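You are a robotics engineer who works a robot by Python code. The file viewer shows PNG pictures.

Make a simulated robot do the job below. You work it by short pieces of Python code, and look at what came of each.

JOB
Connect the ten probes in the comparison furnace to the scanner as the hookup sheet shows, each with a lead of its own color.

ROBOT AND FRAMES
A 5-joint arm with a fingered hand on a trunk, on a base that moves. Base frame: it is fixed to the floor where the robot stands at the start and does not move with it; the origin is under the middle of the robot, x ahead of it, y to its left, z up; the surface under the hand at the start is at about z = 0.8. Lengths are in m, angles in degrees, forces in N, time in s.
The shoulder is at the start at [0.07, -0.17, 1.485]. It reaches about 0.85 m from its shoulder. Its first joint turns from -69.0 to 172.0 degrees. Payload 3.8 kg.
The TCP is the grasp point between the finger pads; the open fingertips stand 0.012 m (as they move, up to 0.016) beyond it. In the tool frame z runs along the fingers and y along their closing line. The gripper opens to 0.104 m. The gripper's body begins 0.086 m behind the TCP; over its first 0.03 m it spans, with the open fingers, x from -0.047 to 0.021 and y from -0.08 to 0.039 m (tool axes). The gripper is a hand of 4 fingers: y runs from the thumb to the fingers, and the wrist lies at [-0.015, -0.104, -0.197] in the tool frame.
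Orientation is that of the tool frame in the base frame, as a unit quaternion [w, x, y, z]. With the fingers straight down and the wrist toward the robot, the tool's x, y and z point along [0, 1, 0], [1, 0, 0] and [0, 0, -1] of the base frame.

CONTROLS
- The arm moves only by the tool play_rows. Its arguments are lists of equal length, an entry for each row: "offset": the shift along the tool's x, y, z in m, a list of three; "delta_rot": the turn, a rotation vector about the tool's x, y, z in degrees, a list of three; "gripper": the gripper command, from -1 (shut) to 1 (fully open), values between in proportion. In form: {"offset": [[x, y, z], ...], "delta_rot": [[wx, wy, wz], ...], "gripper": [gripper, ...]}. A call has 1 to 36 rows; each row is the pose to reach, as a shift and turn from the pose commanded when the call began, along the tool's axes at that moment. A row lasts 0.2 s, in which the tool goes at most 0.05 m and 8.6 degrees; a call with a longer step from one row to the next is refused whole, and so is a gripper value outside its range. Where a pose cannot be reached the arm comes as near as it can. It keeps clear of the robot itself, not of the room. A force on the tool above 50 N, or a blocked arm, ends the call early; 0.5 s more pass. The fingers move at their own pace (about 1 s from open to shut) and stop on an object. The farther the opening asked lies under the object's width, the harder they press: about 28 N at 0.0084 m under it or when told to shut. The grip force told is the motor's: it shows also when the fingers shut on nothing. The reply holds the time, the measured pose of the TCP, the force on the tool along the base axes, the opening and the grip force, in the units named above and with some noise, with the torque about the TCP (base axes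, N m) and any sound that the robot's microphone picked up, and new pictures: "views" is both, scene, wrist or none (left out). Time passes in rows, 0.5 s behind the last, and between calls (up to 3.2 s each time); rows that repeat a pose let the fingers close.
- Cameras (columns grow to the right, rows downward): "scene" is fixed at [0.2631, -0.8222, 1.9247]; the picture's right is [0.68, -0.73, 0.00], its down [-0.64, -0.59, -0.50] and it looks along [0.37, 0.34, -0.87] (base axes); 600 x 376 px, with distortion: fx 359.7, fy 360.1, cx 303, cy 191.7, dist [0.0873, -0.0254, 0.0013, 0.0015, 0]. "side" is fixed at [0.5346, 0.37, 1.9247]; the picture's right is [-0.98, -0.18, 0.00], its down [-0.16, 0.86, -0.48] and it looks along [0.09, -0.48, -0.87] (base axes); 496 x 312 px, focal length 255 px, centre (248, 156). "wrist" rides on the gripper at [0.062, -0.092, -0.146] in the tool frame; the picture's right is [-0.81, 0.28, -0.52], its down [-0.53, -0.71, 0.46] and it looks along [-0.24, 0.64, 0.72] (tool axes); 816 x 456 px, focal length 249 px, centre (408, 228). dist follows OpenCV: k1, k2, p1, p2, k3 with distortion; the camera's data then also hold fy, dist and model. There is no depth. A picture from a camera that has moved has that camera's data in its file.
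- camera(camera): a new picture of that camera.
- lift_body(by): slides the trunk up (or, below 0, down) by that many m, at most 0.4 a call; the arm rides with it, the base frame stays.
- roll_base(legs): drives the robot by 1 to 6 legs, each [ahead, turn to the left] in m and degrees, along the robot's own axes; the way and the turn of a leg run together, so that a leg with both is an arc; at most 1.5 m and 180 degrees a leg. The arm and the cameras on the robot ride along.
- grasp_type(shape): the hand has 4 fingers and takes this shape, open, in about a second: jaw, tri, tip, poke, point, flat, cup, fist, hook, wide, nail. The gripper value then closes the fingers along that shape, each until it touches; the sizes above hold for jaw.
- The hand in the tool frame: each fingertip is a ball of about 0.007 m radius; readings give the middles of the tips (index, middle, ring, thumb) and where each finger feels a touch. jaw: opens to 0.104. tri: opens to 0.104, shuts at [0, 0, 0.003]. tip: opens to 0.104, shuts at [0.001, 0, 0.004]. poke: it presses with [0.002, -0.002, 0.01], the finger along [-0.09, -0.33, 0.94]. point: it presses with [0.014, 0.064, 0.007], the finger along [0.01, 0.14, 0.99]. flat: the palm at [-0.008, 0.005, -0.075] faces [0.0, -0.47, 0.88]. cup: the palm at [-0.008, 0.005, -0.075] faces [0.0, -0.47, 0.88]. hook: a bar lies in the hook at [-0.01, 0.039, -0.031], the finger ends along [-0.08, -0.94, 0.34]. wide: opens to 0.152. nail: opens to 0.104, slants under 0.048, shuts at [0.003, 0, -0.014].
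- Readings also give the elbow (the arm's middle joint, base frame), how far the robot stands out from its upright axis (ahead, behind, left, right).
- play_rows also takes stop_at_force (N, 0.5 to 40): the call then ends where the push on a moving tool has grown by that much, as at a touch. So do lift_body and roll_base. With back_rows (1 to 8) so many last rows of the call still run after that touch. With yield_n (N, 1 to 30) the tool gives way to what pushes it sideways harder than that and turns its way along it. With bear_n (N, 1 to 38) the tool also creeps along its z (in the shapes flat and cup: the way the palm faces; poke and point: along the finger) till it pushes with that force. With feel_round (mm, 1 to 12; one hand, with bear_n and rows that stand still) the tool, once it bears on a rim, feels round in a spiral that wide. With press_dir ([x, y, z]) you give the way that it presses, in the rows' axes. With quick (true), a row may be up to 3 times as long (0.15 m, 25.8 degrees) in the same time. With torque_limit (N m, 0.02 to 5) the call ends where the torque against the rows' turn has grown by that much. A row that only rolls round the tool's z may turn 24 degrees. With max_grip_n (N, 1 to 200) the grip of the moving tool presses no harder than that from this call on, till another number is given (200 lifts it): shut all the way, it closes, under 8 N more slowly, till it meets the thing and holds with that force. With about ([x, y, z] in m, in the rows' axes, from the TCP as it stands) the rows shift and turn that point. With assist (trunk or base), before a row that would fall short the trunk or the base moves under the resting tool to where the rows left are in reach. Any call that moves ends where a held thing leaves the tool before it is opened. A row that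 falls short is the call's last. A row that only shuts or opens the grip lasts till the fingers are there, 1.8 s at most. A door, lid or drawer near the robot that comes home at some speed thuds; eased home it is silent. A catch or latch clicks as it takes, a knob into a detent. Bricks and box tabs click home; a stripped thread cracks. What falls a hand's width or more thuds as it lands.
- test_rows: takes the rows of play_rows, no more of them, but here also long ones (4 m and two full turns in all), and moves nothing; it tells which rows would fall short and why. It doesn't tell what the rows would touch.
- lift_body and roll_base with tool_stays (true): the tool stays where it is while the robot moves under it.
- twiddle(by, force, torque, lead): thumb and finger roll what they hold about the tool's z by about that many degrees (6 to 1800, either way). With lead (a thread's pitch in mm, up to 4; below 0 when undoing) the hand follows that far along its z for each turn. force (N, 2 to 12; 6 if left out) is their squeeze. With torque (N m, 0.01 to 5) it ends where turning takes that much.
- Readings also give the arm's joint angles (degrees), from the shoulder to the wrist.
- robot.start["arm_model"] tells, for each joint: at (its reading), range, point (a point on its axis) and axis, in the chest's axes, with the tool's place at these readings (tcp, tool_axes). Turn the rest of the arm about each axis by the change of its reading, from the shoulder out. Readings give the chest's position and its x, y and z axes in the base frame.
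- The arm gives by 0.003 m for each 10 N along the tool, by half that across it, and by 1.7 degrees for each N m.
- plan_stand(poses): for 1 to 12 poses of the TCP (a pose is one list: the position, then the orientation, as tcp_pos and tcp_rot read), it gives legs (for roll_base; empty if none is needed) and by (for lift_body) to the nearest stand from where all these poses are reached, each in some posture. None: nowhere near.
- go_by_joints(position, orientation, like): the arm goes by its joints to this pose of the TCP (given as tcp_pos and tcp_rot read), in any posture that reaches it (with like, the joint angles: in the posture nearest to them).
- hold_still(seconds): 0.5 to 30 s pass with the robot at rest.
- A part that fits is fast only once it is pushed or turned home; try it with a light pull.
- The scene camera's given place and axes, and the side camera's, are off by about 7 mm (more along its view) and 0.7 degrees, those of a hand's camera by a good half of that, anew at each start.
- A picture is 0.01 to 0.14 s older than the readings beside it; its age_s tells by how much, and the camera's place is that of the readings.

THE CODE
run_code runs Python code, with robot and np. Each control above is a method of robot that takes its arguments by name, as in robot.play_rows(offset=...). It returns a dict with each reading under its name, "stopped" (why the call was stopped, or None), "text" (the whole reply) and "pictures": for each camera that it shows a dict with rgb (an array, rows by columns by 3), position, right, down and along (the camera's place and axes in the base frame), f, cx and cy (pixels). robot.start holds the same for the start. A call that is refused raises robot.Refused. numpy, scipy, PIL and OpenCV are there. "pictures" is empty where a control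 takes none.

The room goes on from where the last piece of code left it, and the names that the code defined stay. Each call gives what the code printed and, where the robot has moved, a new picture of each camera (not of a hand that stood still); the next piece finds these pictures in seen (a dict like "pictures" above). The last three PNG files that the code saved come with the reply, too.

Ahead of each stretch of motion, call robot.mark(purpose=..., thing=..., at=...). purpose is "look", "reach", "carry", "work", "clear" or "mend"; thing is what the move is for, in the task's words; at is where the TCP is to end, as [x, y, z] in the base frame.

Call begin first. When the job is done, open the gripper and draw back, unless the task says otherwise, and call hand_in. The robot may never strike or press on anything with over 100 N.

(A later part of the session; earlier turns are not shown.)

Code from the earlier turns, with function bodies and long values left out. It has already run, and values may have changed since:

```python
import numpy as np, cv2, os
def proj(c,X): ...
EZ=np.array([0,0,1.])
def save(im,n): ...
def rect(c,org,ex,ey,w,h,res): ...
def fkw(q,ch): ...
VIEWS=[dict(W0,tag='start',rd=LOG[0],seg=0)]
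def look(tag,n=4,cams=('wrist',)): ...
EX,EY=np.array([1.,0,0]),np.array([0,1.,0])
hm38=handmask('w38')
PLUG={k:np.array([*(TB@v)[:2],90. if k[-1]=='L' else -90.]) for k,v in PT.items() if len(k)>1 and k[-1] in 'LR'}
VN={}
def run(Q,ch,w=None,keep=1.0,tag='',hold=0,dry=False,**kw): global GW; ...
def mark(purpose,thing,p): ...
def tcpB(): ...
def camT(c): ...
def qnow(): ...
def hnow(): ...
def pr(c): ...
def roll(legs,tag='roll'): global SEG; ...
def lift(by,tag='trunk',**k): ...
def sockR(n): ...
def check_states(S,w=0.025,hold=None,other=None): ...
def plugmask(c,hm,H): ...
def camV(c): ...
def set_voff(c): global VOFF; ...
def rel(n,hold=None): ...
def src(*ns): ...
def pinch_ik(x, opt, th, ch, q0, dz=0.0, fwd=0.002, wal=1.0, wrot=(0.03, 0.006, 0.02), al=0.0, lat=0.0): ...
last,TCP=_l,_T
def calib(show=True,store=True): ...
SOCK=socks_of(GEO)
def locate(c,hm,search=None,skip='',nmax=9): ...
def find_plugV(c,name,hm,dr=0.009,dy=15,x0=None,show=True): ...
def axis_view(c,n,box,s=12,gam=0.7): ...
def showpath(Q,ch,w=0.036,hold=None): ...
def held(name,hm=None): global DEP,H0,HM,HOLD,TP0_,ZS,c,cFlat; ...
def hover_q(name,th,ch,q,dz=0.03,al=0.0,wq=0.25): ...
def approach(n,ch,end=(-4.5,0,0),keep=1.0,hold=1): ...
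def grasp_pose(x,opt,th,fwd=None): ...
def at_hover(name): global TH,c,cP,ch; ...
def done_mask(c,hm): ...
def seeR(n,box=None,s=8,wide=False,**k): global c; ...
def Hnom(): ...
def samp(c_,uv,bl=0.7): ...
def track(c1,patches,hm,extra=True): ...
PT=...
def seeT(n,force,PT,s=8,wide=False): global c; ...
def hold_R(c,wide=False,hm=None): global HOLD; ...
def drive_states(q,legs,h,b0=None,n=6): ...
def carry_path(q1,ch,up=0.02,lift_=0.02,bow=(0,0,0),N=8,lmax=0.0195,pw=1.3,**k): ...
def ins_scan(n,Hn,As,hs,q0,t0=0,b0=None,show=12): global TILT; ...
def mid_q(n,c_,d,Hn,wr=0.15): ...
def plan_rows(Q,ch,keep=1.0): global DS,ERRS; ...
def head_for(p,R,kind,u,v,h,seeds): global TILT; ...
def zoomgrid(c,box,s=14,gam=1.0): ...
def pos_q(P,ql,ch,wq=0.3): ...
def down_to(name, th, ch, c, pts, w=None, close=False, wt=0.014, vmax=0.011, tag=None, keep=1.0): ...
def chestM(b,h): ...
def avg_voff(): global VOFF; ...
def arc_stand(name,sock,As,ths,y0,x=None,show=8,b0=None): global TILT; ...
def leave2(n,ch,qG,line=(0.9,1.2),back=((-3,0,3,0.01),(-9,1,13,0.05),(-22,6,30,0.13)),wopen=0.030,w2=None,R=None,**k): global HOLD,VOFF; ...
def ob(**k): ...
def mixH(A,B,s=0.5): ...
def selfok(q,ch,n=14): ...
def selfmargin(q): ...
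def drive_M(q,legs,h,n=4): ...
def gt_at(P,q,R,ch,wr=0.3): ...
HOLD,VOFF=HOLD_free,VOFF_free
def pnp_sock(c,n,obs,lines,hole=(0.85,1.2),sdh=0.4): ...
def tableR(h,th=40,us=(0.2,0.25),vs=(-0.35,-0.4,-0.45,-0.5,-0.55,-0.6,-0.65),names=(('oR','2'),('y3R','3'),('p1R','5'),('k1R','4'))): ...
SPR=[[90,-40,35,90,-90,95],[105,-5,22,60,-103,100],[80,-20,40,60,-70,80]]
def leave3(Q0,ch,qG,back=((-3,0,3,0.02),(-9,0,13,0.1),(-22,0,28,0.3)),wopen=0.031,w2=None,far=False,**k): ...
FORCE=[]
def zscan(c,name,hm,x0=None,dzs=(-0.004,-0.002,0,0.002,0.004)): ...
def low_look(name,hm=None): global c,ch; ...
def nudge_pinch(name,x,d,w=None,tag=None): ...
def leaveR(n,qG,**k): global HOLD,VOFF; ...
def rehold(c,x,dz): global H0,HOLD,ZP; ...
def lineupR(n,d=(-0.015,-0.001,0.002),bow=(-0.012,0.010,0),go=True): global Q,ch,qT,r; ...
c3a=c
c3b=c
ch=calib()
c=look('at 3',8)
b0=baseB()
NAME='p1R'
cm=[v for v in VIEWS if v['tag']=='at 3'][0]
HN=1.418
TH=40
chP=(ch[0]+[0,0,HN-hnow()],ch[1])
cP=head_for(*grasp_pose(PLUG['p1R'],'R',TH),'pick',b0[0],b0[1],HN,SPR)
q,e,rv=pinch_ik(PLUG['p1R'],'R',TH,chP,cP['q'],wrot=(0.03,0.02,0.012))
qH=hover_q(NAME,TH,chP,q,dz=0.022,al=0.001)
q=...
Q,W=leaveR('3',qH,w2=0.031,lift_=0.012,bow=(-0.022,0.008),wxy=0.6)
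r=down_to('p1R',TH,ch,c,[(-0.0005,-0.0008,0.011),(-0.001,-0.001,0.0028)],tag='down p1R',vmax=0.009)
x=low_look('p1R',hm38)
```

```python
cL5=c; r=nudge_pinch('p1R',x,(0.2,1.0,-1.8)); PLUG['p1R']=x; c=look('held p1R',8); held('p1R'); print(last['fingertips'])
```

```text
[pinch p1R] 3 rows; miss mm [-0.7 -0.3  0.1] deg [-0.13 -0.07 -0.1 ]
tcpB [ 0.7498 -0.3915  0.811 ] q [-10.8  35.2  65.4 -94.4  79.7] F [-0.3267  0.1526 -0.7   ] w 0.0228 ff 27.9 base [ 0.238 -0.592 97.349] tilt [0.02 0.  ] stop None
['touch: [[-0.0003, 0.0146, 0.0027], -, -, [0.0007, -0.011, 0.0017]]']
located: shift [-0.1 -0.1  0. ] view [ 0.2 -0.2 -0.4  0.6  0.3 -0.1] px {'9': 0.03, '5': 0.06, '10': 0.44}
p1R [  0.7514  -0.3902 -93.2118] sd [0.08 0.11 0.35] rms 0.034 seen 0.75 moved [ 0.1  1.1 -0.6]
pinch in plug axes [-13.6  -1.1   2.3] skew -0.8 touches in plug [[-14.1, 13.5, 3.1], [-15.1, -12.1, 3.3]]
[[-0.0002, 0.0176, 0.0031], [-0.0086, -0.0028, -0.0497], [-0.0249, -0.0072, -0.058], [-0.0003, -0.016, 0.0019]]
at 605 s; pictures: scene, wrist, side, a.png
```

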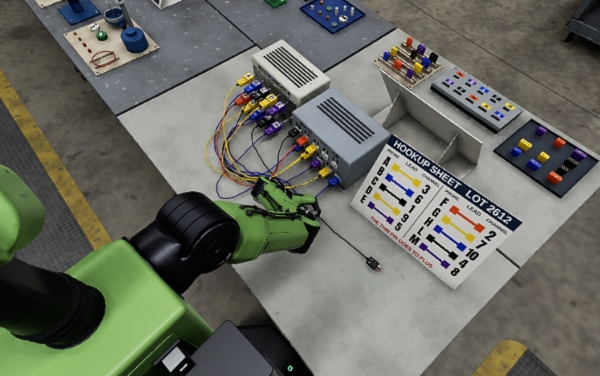

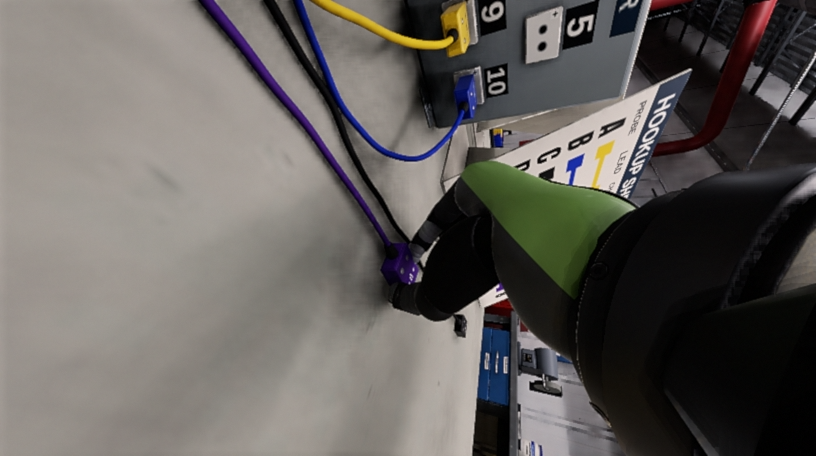

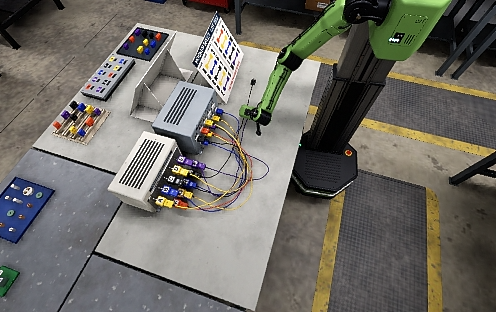

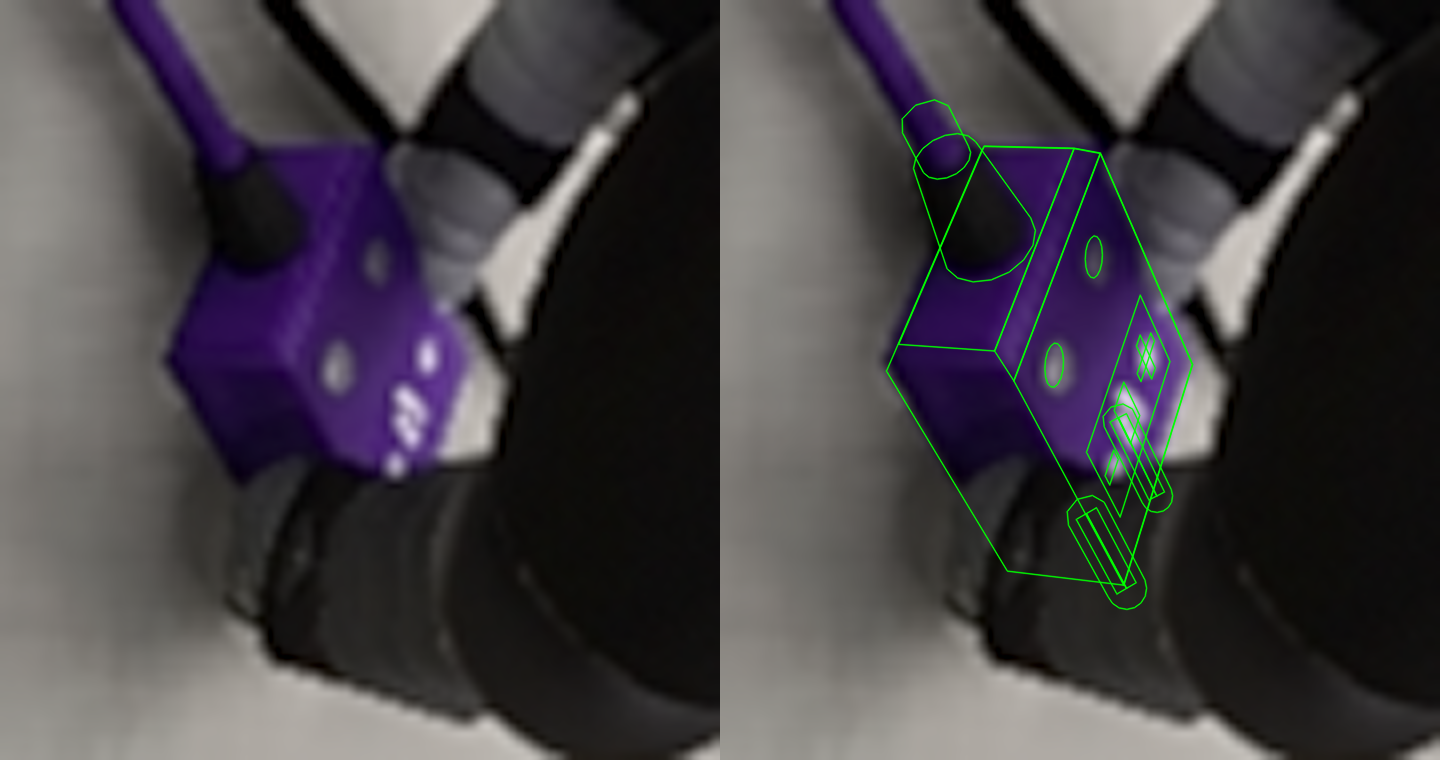

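```python
cFlat5=c
v2=[v for v in VIEWS if v['tag']=='at 2'][0]; v3=[v for v in VIEWS if v['tag']=='at 3'][0]
print({k:v[0].mean(0).round(4) for k,v in PT.items()}); print(SOCK['5'],SOCK['10'],sockR('5').round(4))
ims=[]
for v in (v2,v3,cL5):
    im=rect(camV(v),np.array([0.922,-0.31,0.885]),-EY,-EZ,0.14,0.19,0.00025); ims.append(np.ascontiguousarray(im))
save(np.hstack(ims),'a.png'); save(zoomgrid(v2,(305,300,510,456),s=6),'b.png')
```

```text
{'foot': array([ 0.9181, -0.355 ,  0.8015]), 'p1R': array([ 0.7492, -0.3905,  0.8121]), 'sheet': array([ 0.9053, -0.4268,  0.8005])}
[ 0.9174 -0.3092  0.9038] [ 0.9175 -0.3339  0.8436] [[ 1.     -0.0022  0.    ]
 [ 0.0022  1.      0.    ]
 [ 0.      0.      1.    ]]
at 605 s; pictures: a.png, b.png
```

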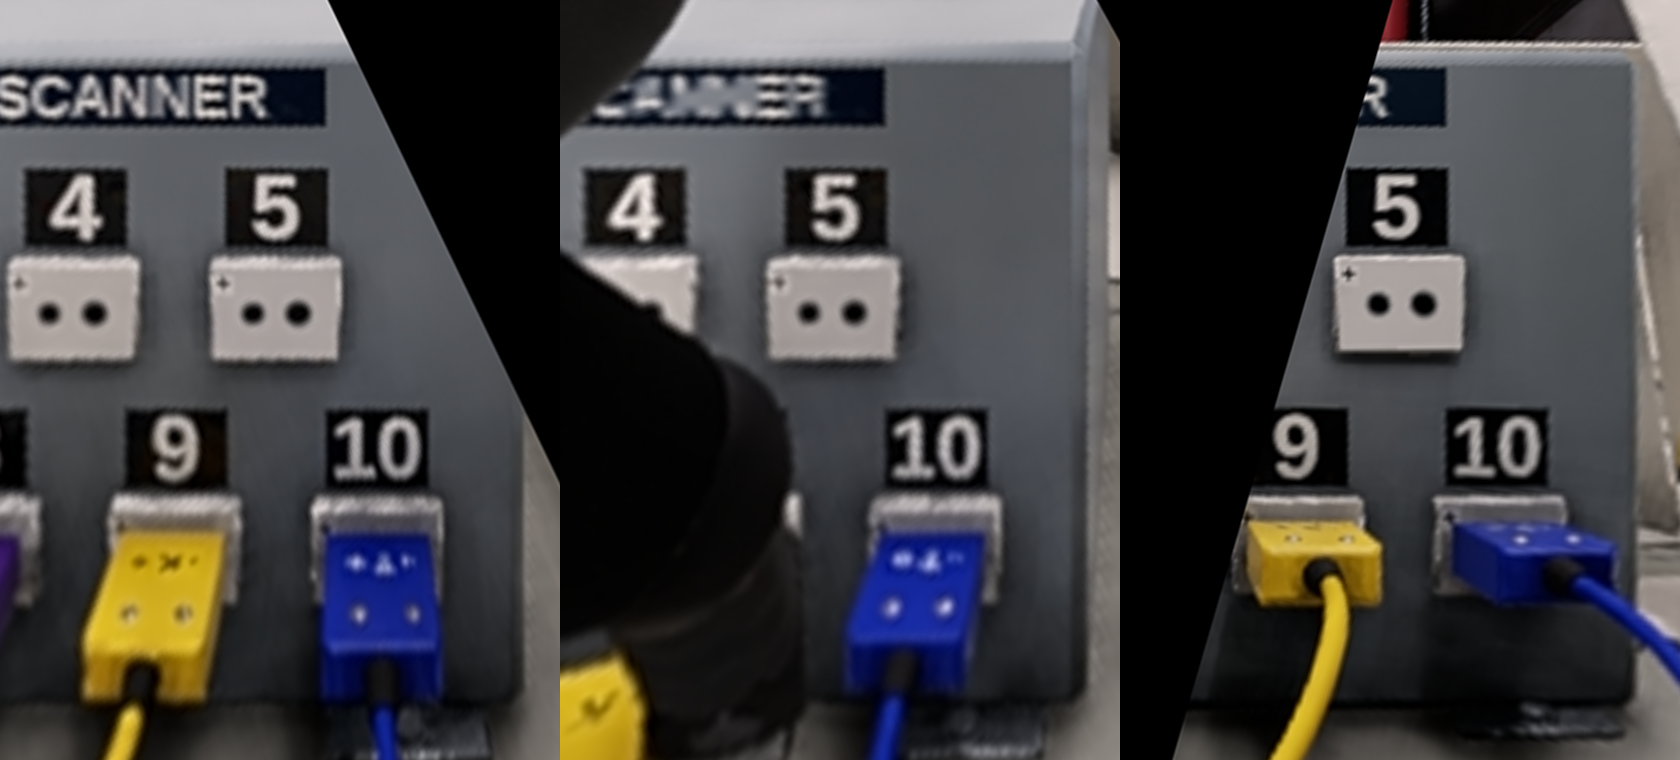

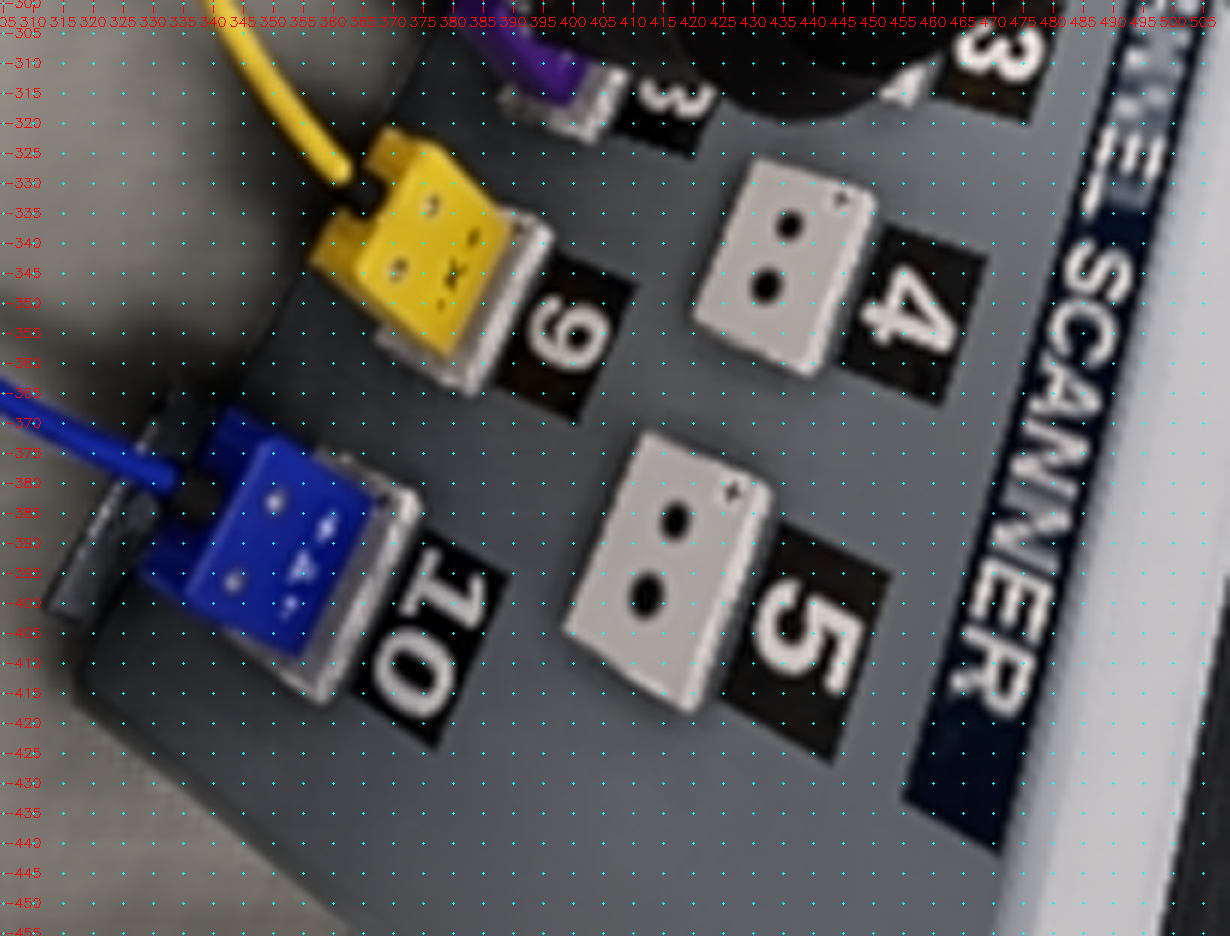

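```python
def mkpatch3(c0,P0,e1,e2,w,h,res=0.0006):
    a,b=np.meshgrid(np.arange(-w/2,w/2,res),np.arange(-h/2,h/2,res)); X=np.array(P0)+a.reshape(-1,1)*e1+b.reshape(-1,1)*e2
    return X,samp(c0,proj(camV(c0),X)),(a.ravel()/res,b.ravel()/res)
s10,s9=SOCK['10'],SOCK['9']
PT5=dict(l10=mkpatch3(v2,[0.922,-0.3343,0.8700],EY,EZ,0.031,0.021),l9=mkpatch3(v2,[0.922,-0.2843,0.8700],EY,EZ,0.031,0.021),
  end=mkpatch3(v2,[0.922,-0.309,0.9555],EY,EZ,0.032,0.018),l5=mkpatch3(v2,[0.922,-0.309,0.9295],EY,EZ,0.031,0.021),
  p10=mkpatch3(v2,s10+[-0.019,0,0.0062],EX,EY,0.026,0.019),p9=mkpatch3(v2,s9+[-0.019,0,0.0062],EX,EY,0.026,0.019))
for v,hm_ in ((v3,HM),(c3a,HM),(c3b,HM),(cL5,HM)):
    vi=[i for i,x_ in enumerate(VIEWS) if x_ is v][0]; old=VN[vi].copy(); print('---',v['tag'],(old*1000).round(1)); track(v,PT5,hm_); VN[vi]=old
```

```text
--- at 3 [ 0.1 -0.3  0.  -0.1 -0.1 -0.4]
l10 shift [ 0.16 -0.06] rms 0.024 sd [0.01 0.01]
l9 hidden
end shift [ 0.22 -0.43] rms 0.045 sd [0.02 0.05]
l5 shift [ 0.08 -0.13] rms 0.021 sd [0.01 0.01]
p10 shift [0.1  0.07] rms 0.029 sd [0.02 0.03]
p9 hidden
view [ 0.  -0.4 -0.   1.5  0.2 -1.1] {'l10': 0.07, 'end': 0.27, 'l5': 0.02, 'p10': 0.07, '5': 0.08, '10': 0.43}
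--- at 3 [ 0.1  0.6 -0.1  1.  -0.   0.4]
l10 hidden
l9 shift [-0.18 -0.01] rms 0.033 sd [0.02 0.02]
end hidden
l5 hidden
p10 shift [-0.12 -0.11] rms 0.036 sd [0.04 0.06]
p9 shift [-0.03 -0.18] rms 0.028 sd [0.04 0.05]
view [ 0.2  0.5 -0.3  0.9 -0.4  0.8] {'l9': 0.14, 'p10': 0.07, 'p9': 0.12, '5': 0.09, '4': 0.02, '9': 0.5, '8': 0.44}
--- at 3 [ 0.1  0.3 -0.8  0.5  0.5  0.2]
l10 hidden
l9 shift [-0.33 -0.08] rms 0.038 sd [0.02 0.03]
end hidden
l5 hidden
p10 hidden
p9 shift [-0.29 -0.29] rms 0.031 sd [0.04 0.05]
view [ 0.3  0.2 -1.1  0.6 -0.3  0.6] {'l9': 0.21, 'p9': 0.21, '5': 0.08, '4': 0.07, '9': 0.55, '8': 0.27}
--- low p1R [-0.3 -0.4 -0.2  0.4  0.1 -0.7]
l10 shift [ 0.32 -0.15] rms 0.029 sd [0.02 0.01]
l9 shift [ 0.43 -0.  ] rms 0.049 sd [0.03 0.03]
end shift [-0.04  0.28] rms 0.022 sd [0.02 0.03]
l5 shift [0.12 0.11] rms 0.039 sd [0.02 0.02]
p10 shift [ 2.46 -4.75] rms 0.028 sd [0.04 0.08]
p9 shift [-1.87 -2.62] rms 0.027 sd [0.05 0.08]
view [-1.  -0.6 -0.1 -1.2  1.3  0.7] {'l10': 0.22, 'l9': 0.24, 'end': 0.15, 'l5': 0.12, 'p10': 5.03, 'p9': 3.17, '9': 0.22, '5': 0.17, '10': 0.58}
at 605 s; pictures: none, as the robot has not moved
```

```python
ch=calib(); Hn=Hnom()
I_=ins_scan('5',Hn,[0.0],[hnow()],[-25,55,75,-15,22],t0=-14); cI=I_[0]; LEGS=[(0,cI['t'])]
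qT,rv=mid_q('5',cI,(-0.028,-0.003,0.006),Hn); print(qT.round(),rv.round(1))
chI=chestM(cI['b'],hnow()); qM=pos_q(np.array([0.80,-0.355,0.922]),qnow()+(qT-qnow())*0.85,chI); print(qM.round(),drive_M(qM,LEGS,hnow(),3)); print(check_states(drive_states(qM,LEGS,hnow()),0.02,HOLD))
Q=carry_path(qM,ch,up=0.024,lift_=0.02,pw=1.0); showpath(Q,ch,0.025,HOLD); run(Q,ch,keep=0.3,dry=True); print(ERRS)
```

```text
calib dp [ 1.2 -1.   2. ] dr [ 0.2 -0.2 -0.1] err 0.5 bias [-0.3 -0.1  0.6 -0.3 -0.2]
0.357 a 0.000 t -14.4 h 1.418 b [ 0.238 -0.592 82.965] q [-26.  57.  78. -16.  20.] k [ 0.7  1.  -0.3] ax [-0.7  0.7  0.1] s 0.14 gap 1 qc 1.3 tot 1.9
[-32.  60.  87. -20.  23.] [-1.8  1.9  2.8]
[-42.  64. 103. -38.  31.] [([0.723, -0.222, 0.922], 1, np.float64(0.36)), ([0.766, -0.286, 0.922], 1, np.float64(0.36)), ([0.8, -0.355, 0.922], 1, np.float64(0.36))]
gear 0.069 plug 10 bench 0.106 arm 0.27
[[0.75, -0.38, 0.83], [0.74, -0.35, 0.85], [0.74, -0.33, 0.87], [0.74, -0.32, 0.88], [0.74, -0.3, 0.89], [0.73, -0.28, 0.9], [0.73, -0.26, 0.91], [0.73, -0.24, 0.92], [0.72, -0.23, 0.92]]
[[-12.0, 36.0, 70.0, -95.0, 75.0], [-20.0, 41.0, 89.0, -91.0, 61.0], [-30.0, 48.0, 101.0, -76.0, 52.0], [-38.0, 57.0, 105.0, -58.0, 42.0], [-42.0, 63.0, 104.0, -40.0, 32.0]]
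19 rows gear 0.076 plug 10 bench 0.013 arm 0.19 max gap 0.001
dry ok 19 (np.float64(0.016907149337665867), np.float64(6.665171422287131))
[0, 0, 0, 0, 1, 1, 1, 1, 1, 1, 1, 2, 2, 2, 1, 1, 1, 1, 0]
at 605 s; pictures: scene, wrist, side
```

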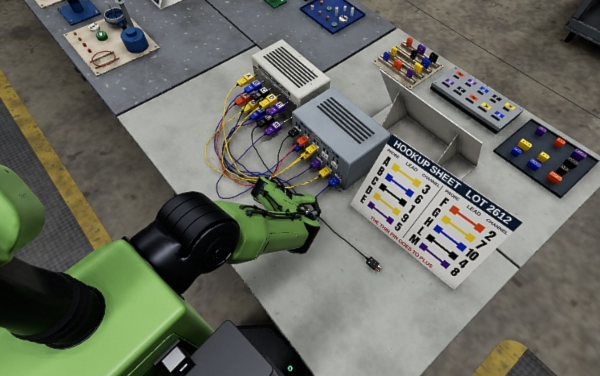

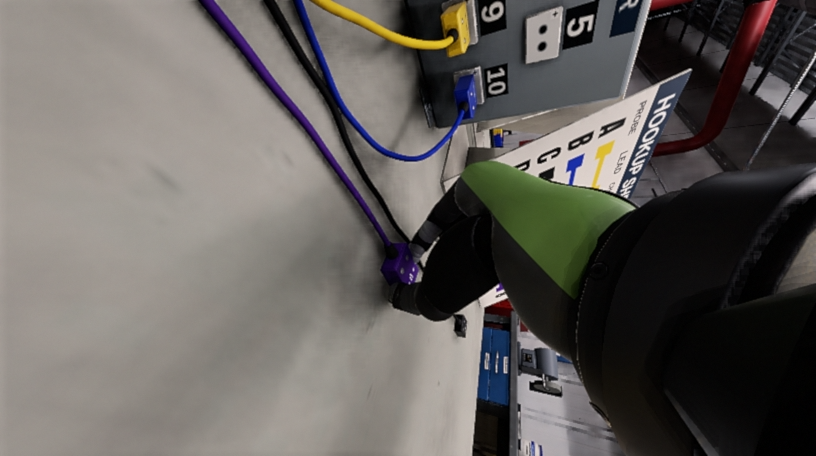

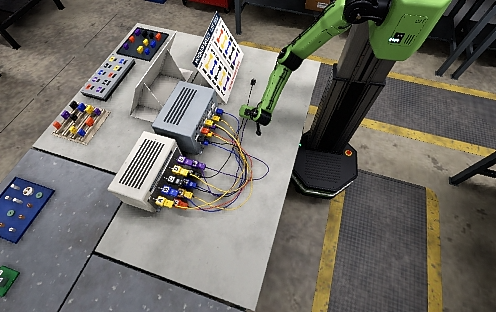

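```python
qM=pos_q(np.array([0.782,-0.305,0.922]),qnow()+(qT-qnow())*0.85,chI); print(qM.round(),drive_M(qM,LEGS,hnow(),3)); print(check_states(drive_states(qM,LEGS,hnow()),0.02,HOLD))
Q=carry_path(qM,ch,up=0.024,lift_=0.025,pw=1.0); showpath(Q,ch,0.025,HOLD)
mark('carry','purple lead, plug for channel 5',fkw(qT,chI)[2]); r=run(Q,ch,keep=0.3,tag='carry 5')
if r and not r['stopped']:
    roll(LEGS); seeR('5',wide=True)
```

```text
[-35.  59. 101. -30.  32.] [([0.693, -0.179, 0.922], 1, np.float64(0.36)), ([0.742, -0.239, 0.922], 1, np.float64(0.36)), ([0.782, -0.305, 0.922], 1, np.float64(0.36))]
gear 0.078 plug 9 bench 0.104 arm 0.26
[[0.75, -0.38, 0.83], [0.74, -0.34, 0.85], [0.73, -0.32, 0.87], [0.73, -0.3, 0.88], [0.72, -0.28, 0.89], [0.72, -0.26, 0.9], [0.71, -0.23, 0.91], [0.7, -0.21, 0.92], [0.7, -0.18, 0.92]]
[[-12.0, 36.0, 70.0, -96.0, 75.0], [-18.0, 40.0, 90.0, -92.0, 60.0], [-28.0, 47.0, 102.0, -76.0, 52.0], [-35.0, 55.0, 106.0, -55.0, 43.0], [-36.0, 59.0, 101.0, -33.0, 33.0]]
19 rows gear 0.078 plug 10 bench 0.015 arm 0.20 max gap 0.001
[carry 5] 19 rows; miss mm [ 0.  -1.1  0. ] deg [-0.02  0.01  0.02]
tcpB [ 0.6946 -0.1789  0.9216] q [-35.2  59.  101.  -30.7  32.2] F [ 0.4722  0.8815 -0.2   ] w 0.0198 ff 27.9 base [ 0.238 -0.592 97.391] tilt [0.03 0.  ] stop None
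['touch: [[0.0018, 0.0138, 0.0038], -, -, [0.002, -0.0102, 0.0021]]']
tcpB [ 0.7827 -0.3054  0.9206] q [-35.3  59.  101.  -30.7  32.1] F [ 0.3117 -0.0535 -0.7   ] w 0.0193 ff 28.5 base [ 0.245 -0.591 82.891] tilt [0.02 0.03] stop None
located: shift [ 5.2 -1.2 -0.5] view [ 0.  -0.   0.2  0.2 -0.2 -0. ] px {'5': 0.02, '4': 0.12, '10': 0.26}
touch mid moved in plug [ 0.31 -0.5  -1.18] turn from flat [ 0.1 -2.9 -2.7] rms 0.052 tips moved [ 0.25 -0.92  0.85] touch line [ 1.1 -0.6]
pin tips from 5: mm [-102.9     4.65    6.97] roll,pitch,yaw [ 1.   8.4 -2. ]
at 611 s; pictures: scene, wrist, side, a.png
```

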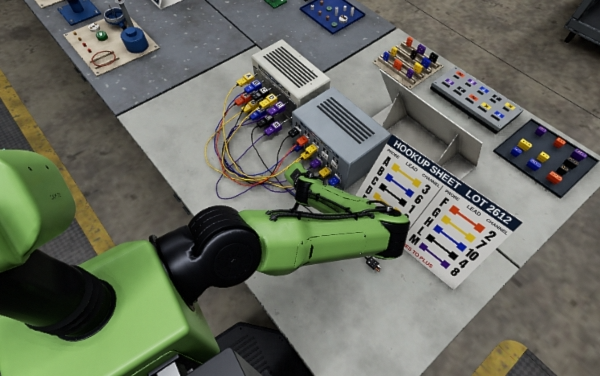

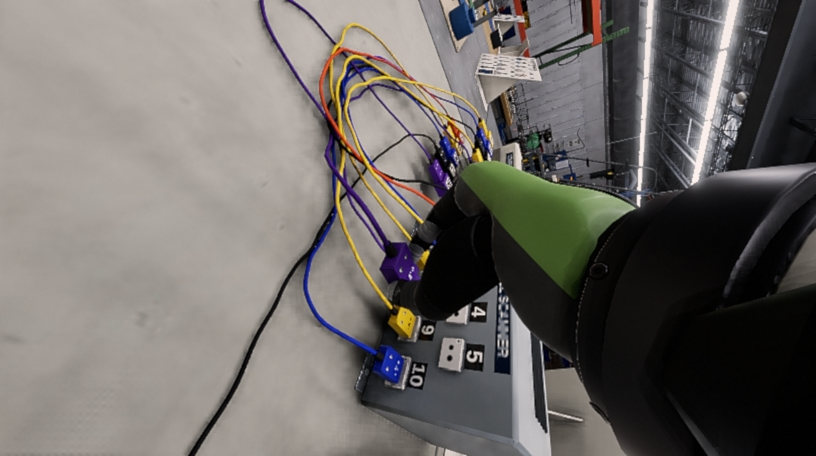

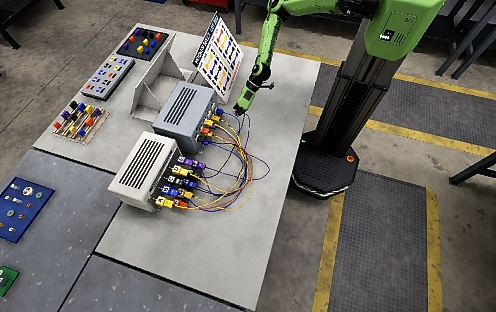

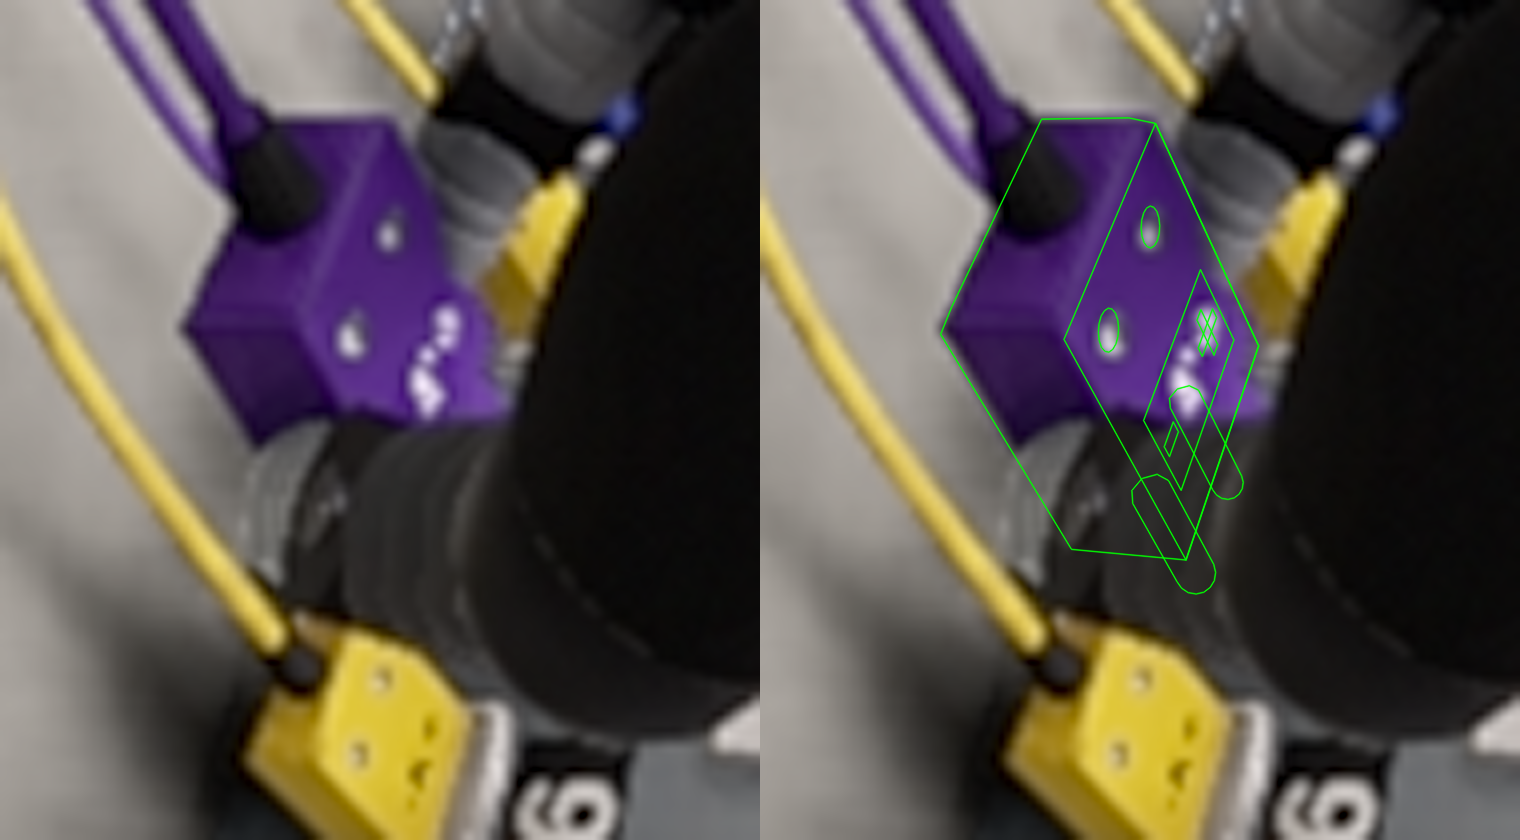

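```python
v5=c; lineupR('5',d=(-0.014,0,0.0015),bow=(0,0,0))
mark('carry','purple lead, plug for channel 5',fkw(qT,ch)[2]); r=run(Q,ch,keep=0.5,tag='line up 5',hold=1); seeT('5',['9','10'],PT5)
```

```text
calib dp [-0.7 -0.4  2.6] dr [ 0.1 -0.1 -0.1] err 2.7 bias [-0.3  0.3 -0.9  1.2  0.3]
[-28.  58.  80. -16.  22.] [ 0.8 -0.2 -0. ]
[[0.8, -0.31, 0.92], [0.84, -0.31, 0.92], [0.87, -0.31, 0.92]]
[[-35.0, 60.0, 99.0, -29.0, 30.0], [-31.0, 59.0, 86.0, -20.0, 22.0]]
7 rows gear 0.006 scanner bench 0.098 arm 0.22 max gap 0.003
dry ok 7 (np.float64(0.0236471196710725), np.float64(2.5685205413988084))
[3, 3, 3, 3, 3, 3, 3]
[ 0.82  -0.308  0.924] gear 0.059 scanner bench 0.109 arm 0.25
[ 0.843 -0.309  0.921] gear 0.036 scanner bench 0.108 arm 0.24
[ 0.86 -0.31  0.92] gear 0.018 scanner bench 0.107 arm 0.23
[ 0.87  -0.311  0.916] gear 0.008 scanner bench 0.103 arm 0.23
[ 0.873 -0.311  0.911] gear 0.006 scanner bench 0.098 arm 0.22
[line up 5] 8 rows; miss mm [ 1.6  1.  -1.8] deg [-0.17 -0.16  0.17]
tcpB [ 0.8747 -0.3099  0.909 ] q [-29.1  57.7  84.1 -19.6  21.7] F [ 0.2683  0.2408 -0.2   ] w 0.0193 ff 28.0 base [ 0.245 -0.587 82.519] tilt [0.02 0.  ] stop None
['touch: [[0.0018, 0.0139, 0.0043], -, -, [0.0005, -0.0107, 0.0034]]']
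located: shift [ 0.1 -0.4 -0.1] view [-0.1 -0.1 -0.1 -0.2  0.2 -0.1] px {'10': 0.17}
l10 shift [ 0.65 -0.7 ] rms 0.028 sd [0.02 0.01]
l9 hidden
end shift [-0.7  -0.42] rms 0.025 sd [0.01 0.02]
l5 hidden
p10 hidden
p9 hidden
view [-1.4 -0.9  0.6 -0.5  0.1 -0.6] {'l10': 0.32, 'end': 0.19, '10': 0.57}
touch mid moved in plug [ 0.2  -0.47 -1.26] turn from flat [ 0.5 -1.5 -2.3] rms 0.071 tips moved [-0.14  0.22 -0.7 ] touch line [-4.  -4.1]
pin tips from 5: mm [-14.23  -0.23  -0.69] roll,pitch,yaw [-0.   1.3  0.5]
at 613 s; pictures: scene, wrist, side, a.png
```

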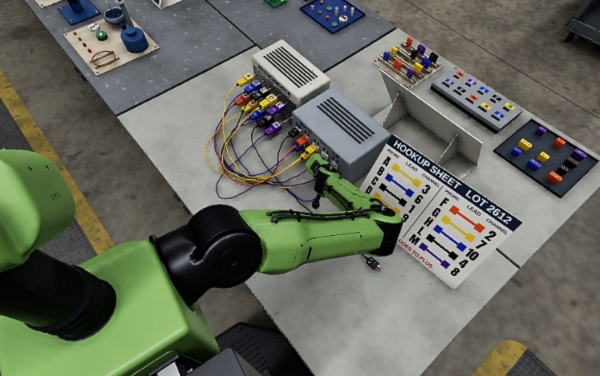

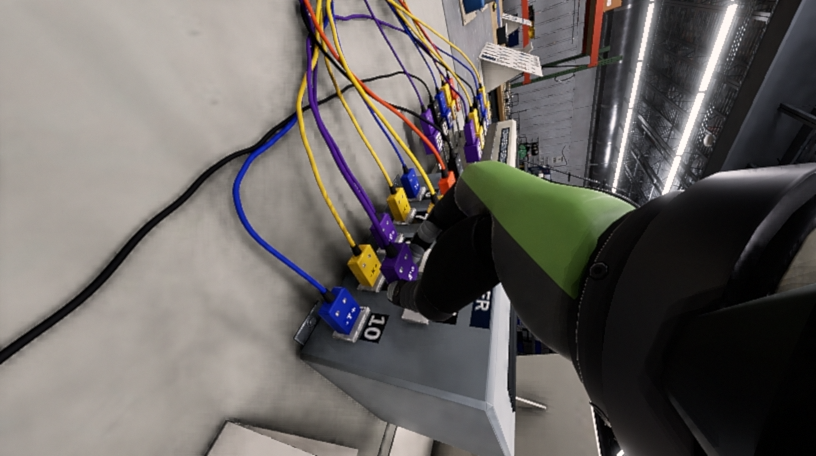

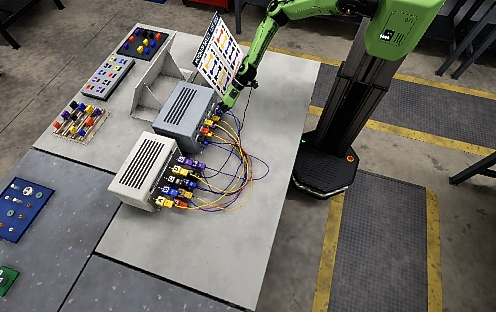

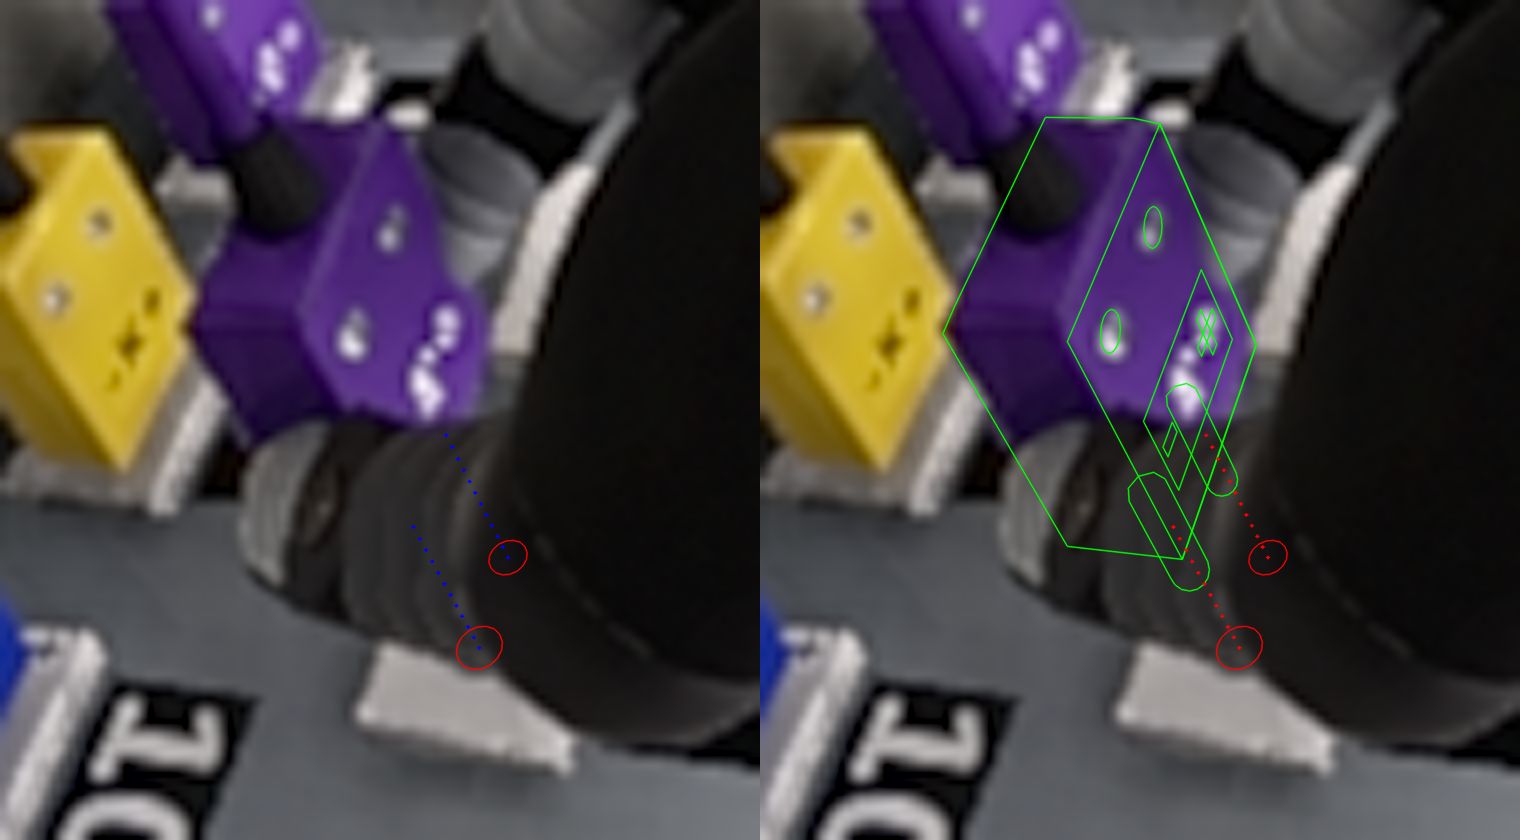

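```python
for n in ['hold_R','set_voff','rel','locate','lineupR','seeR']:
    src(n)
c=look('at 5',8); hm0=plugmask(c,HM,HOLD); hmx=done_mask(c,hm0); FORCE[:]=['9','10']
try: locate(c,hmx,search=False)
finally: FORCE.clear()
track(c,PT5,hm0); hold_R(c,wide=False); set_voff(c); tp,rv=rel('5'); u=proj(camT(c),HOLD[0]).astype(int)
save(axis_view(c,'5',(u[0]-50,u[1]-55,u[0]+45,u[1]+50),8),'a.png')
save(c['rgb'],'b.png')
```

```text
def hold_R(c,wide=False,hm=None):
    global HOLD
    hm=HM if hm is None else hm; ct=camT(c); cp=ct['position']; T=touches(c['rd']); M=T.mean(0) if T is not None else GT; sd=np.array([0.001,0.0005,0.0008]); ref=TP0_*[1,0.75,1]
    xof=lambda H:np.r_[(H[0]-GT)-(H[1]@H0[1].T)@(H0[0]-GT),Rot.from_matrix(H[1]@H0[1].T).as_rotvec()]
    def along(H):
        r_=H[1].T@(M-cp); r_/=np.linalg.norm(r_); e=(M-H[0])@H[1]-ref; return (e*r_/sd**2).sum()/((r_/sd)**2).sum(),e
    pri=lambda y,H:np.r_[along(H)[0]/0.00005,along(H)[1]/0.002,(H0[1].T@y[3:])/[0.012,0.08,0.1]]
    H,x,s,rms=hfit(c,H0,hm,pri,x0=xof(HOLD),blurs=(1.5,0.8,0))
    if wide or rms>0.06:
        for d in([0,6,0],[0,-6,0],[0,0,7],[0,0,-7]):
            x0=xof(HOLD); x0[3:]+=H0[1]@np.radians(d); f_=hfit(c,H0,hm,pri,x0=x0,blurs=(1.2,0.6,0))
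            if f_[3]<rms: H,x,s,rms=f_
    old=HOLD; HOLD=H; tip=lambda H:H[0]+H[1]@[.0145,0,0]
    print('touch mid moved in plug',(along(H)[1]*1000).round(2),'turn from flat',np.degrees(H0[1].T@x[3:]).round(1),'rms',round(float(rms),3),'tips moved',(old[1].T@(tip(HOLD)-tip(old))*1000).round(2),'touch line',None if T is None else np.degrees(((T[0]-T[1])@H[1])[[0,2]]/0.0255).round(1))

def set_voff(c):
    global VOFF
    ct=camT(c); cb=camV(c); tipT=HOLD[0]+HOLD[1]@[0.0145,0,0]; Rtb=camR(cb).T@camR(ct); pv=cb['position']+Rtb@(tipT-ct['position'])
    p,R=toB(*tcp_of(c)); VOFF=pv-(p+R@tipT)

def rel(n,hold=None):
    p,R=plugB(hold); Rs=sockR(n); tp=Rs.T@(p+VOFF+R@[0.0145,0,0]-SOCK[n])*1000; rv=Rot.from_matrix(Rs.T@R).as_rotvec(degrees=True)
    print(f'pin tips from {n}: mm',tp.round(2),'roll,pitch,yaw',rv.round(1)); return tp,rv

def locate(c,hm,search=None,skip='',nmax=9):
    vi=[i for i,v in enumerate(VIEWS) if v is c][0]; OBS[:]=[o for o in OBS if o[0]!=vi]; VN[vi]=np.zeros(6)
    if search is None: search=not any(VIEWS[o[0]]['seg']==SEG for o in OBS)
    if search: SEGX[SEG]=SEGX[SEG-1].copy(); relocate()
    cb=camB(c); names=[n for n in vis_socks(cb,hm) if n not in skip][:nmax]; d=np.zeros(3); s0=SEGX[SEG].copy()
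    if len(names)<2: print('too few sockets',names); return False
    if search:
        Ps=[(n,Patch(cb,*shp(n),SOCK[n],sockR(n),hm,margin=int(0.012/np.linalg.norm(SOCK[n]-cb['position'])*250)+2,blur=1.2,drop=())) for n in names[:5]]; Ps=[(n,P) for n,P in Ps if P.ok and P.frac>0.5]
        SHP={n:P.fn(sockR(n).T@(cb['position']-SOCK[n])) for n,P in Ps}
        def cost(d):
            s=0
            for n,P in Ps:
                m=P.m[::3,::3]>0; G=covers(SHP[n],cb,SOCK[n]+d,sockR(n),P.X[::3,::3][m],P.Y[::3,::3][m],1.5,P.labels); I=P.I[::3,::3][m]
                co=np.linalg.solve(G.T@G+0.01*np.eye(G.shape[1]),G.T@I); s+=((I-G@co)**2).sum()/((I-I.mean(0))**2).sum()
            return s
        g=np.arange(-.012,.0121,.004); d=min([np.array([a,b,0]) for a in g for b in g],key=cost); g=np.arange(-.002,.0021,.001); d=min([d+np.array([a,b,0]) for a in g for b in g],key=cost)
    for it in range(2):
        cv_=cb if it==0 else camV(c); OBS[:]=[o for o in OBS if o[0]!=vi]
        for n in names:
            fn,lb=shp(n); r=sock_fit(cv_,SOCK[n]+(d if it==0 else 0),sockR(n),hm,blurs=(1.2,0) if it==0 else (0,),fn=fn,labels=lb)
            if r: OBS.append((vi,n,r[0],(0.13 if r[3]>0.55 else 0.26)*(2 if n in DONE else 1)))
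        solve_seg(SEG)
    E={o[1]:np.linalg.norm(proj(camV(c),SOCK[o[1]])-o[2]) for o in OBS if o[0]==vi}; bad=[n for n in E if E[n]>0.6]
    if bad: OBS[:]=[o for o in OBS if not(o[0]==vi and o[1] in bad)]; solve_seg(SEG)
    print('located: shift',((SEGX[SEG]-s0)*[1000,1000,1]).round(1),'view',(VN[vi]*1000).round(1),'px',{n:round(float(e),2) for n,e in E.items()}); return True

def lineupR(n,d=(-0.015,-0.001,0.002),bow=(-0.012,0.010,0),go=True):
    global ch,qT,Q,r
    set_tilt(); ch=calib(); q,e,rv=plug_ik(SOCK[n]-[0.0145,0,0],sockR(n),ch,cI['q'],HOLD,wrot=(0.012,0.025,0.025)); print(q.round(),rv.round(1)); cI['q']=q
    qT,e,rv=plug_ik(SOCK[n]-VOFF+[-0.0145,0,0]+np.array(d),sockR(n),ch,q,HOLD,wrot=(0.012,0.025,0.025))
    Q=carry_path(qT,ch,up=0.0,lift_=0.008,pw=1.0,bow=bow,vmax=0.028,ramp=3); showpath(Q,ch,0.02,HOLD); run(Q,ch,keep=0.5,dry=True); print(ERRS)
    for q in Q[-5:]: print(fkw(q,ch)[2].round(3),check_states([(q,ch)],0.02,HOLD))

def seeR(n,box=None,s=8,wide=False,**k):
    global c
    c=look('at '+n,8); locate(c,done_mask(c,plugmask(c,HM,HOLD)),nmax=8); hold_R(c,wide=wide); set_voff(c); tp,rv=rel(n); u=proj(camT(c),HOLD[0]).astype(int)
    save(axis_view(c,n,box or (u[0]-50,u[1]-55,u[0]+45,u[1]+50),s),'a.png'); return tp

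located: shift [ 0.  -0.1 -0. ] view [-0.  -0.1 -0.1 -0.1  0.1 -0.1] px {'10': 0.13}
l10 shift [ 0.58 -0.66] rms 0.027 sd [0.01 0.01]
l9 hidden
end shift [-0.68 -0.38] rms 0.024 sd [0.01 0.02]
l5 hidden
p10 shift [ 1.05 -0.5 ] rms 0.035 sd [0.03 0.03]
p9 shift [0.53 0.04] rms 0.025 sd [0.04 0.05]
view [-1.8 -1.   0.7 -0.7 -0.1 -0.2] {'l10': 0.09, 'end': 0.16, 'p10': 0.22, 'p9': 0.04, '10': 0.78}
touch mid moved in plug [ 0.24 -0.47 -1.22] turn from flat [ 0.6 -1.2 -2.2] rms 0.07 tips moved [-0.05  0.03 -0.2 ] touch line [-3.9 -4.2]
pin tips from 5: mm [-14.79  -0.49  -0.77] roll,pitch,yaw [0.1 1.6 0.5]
at 613 s; pictures: a.png, b.png
```

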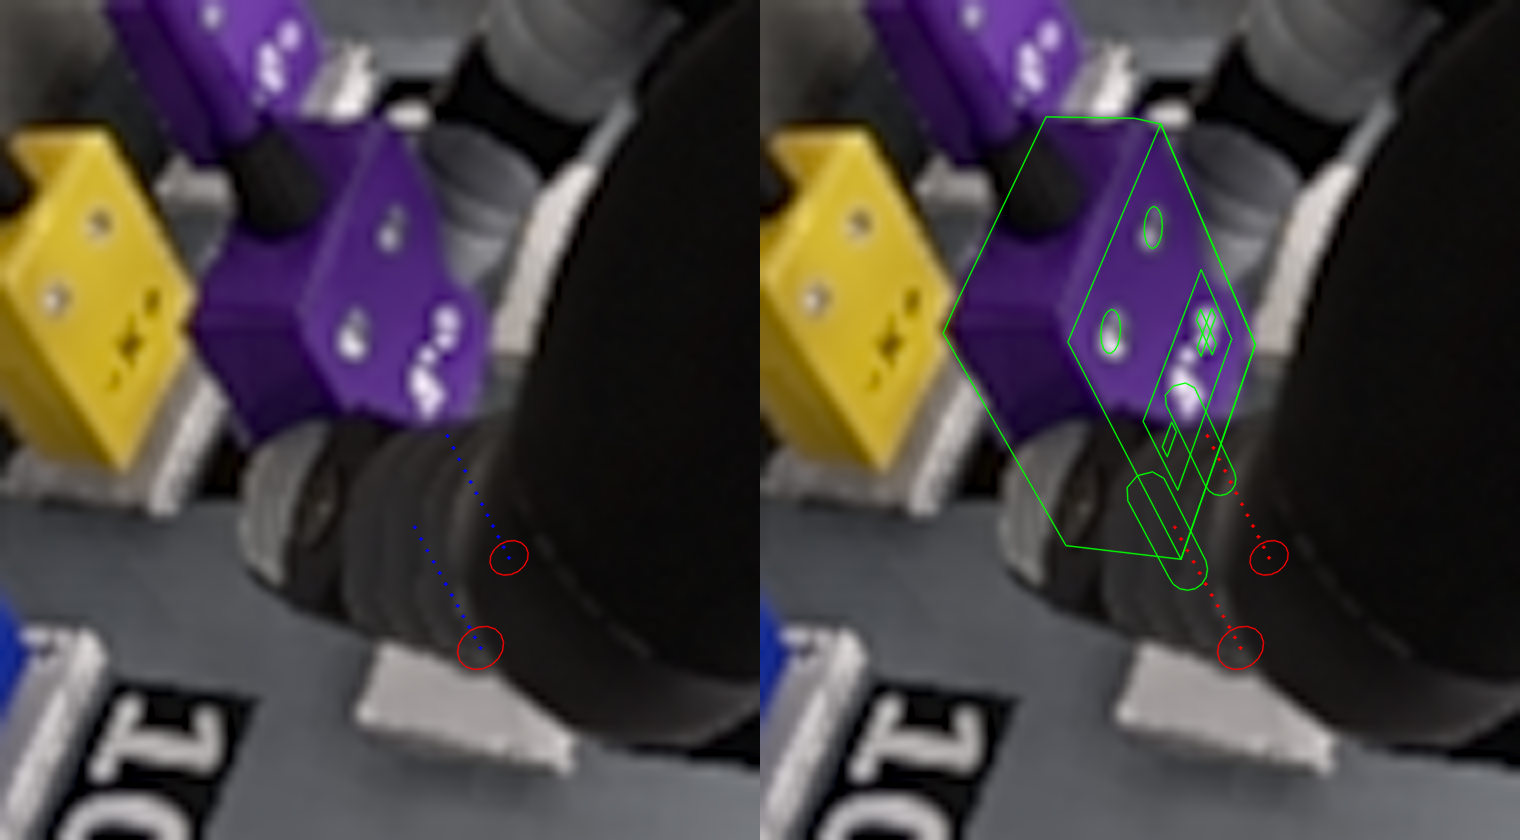

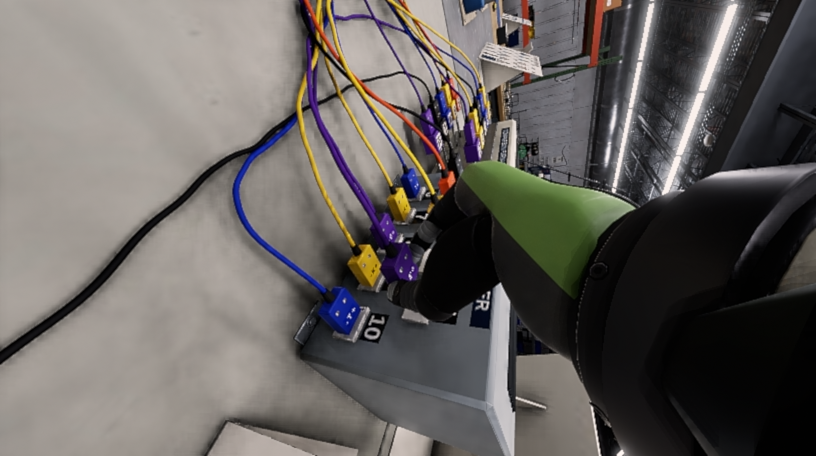

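```python
ch=calib(); mark('work','purple lead plug into scanner channel 5',SOCK['5']+[-0.01,0,0.01]); approach('5',ch,end=(-2.8,0,0.1))
def seeT2(n,force,PT,s=8):
    global c
    c=look('at '+n,8); hm0=plugmask(c,HM,HOLD); hmx=done_mask(c,hm0); FORCE[:]=force
    try: locate(c,hmx,search=False)
    finally: FORCE.clear()
    track(c,PT,hm0); hold_R(c,wide=False); set_voff(c); tp,rv=rel(n); u=proj(camT(c),HOLD[0]).astype(int)
    save(axis_view(c,n,(u[0]-50,u[1]-55,u[0]+45,u[1]+50),s),'a.png'); return tp
seeT2('5',['9','10'],PT5)
```

```text
calib dp [-1.3  0.   2.6] dr [ 0.2  0.2 -0.2] err 2.6 bias [ 0.2 -0.3 -1.2  1.1 -0.7]
pin tips from 5: mm [-14.79  -0.49  -0.77] roll,pitch,yaw [0.1 1.6 0.5]
end turn [-0.3  0.1  0. ]
[line up 5] 5 rows; miss mm [-0.2 -0.1  2.7] deg [ 0.15 -0.04  0.12]
tcpB [ 0.8857 -0.3096  0.9118] q [-27.6  57.4  81.9 -19.2  20. ] F [-0.1698 -0.2262  0.    ] w 0.0193 ff 27.9 base [ 0.244 -0.586 82.399] tilt [ 0.03 -0.  ] stop None
['touch: [[0.001, 0.0139, 0.0037], -, -, [0.0005, -0.0118, 0.0026]]']
located: shift [ 0.1 -0.2 -0.1] view [-0.2 -0.2 -0.3 -0.2  0.4 -0.1] px {'9': 0.01, '10': 0.36}
l10 shift [ 0.87 -0.63] rms 0.027 sd [0.02 0.01]
l9 hidden
end shift [ 0.91 -0.52] rms 0.012 sd [0.02 0.02]
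l5 hidden
p10 shift [ 1.07 -0.54] rms 0.038 sd [0.03 0.03]
p9 shift [ 0.92 -0.41] rms 0.019 sd [0.03 0.04]
view [-0.3 -0.7 -0.8 -0.7  0.7 -0.2] {'l10': 0.11, 'end': 0.03, 'p10': 0.11, 'p9': 0.1, '9': 0.88, '10': 0.73}
touch mid moved in plug [ 0.78 -0.52 -0.81] turn from flat [ 0.5 -1.9 -2.2] rms 0.061 tips moved [-0.61 -0.48  0.77] touch line [-2.4 -3.3]
pin tips from 5: mm [-2.69 -0.16  2.07] roll,pitch,yaw [-0.2 -0.7  0.1]
at 615 s; pictures: scene, wrist, side, a.png
```

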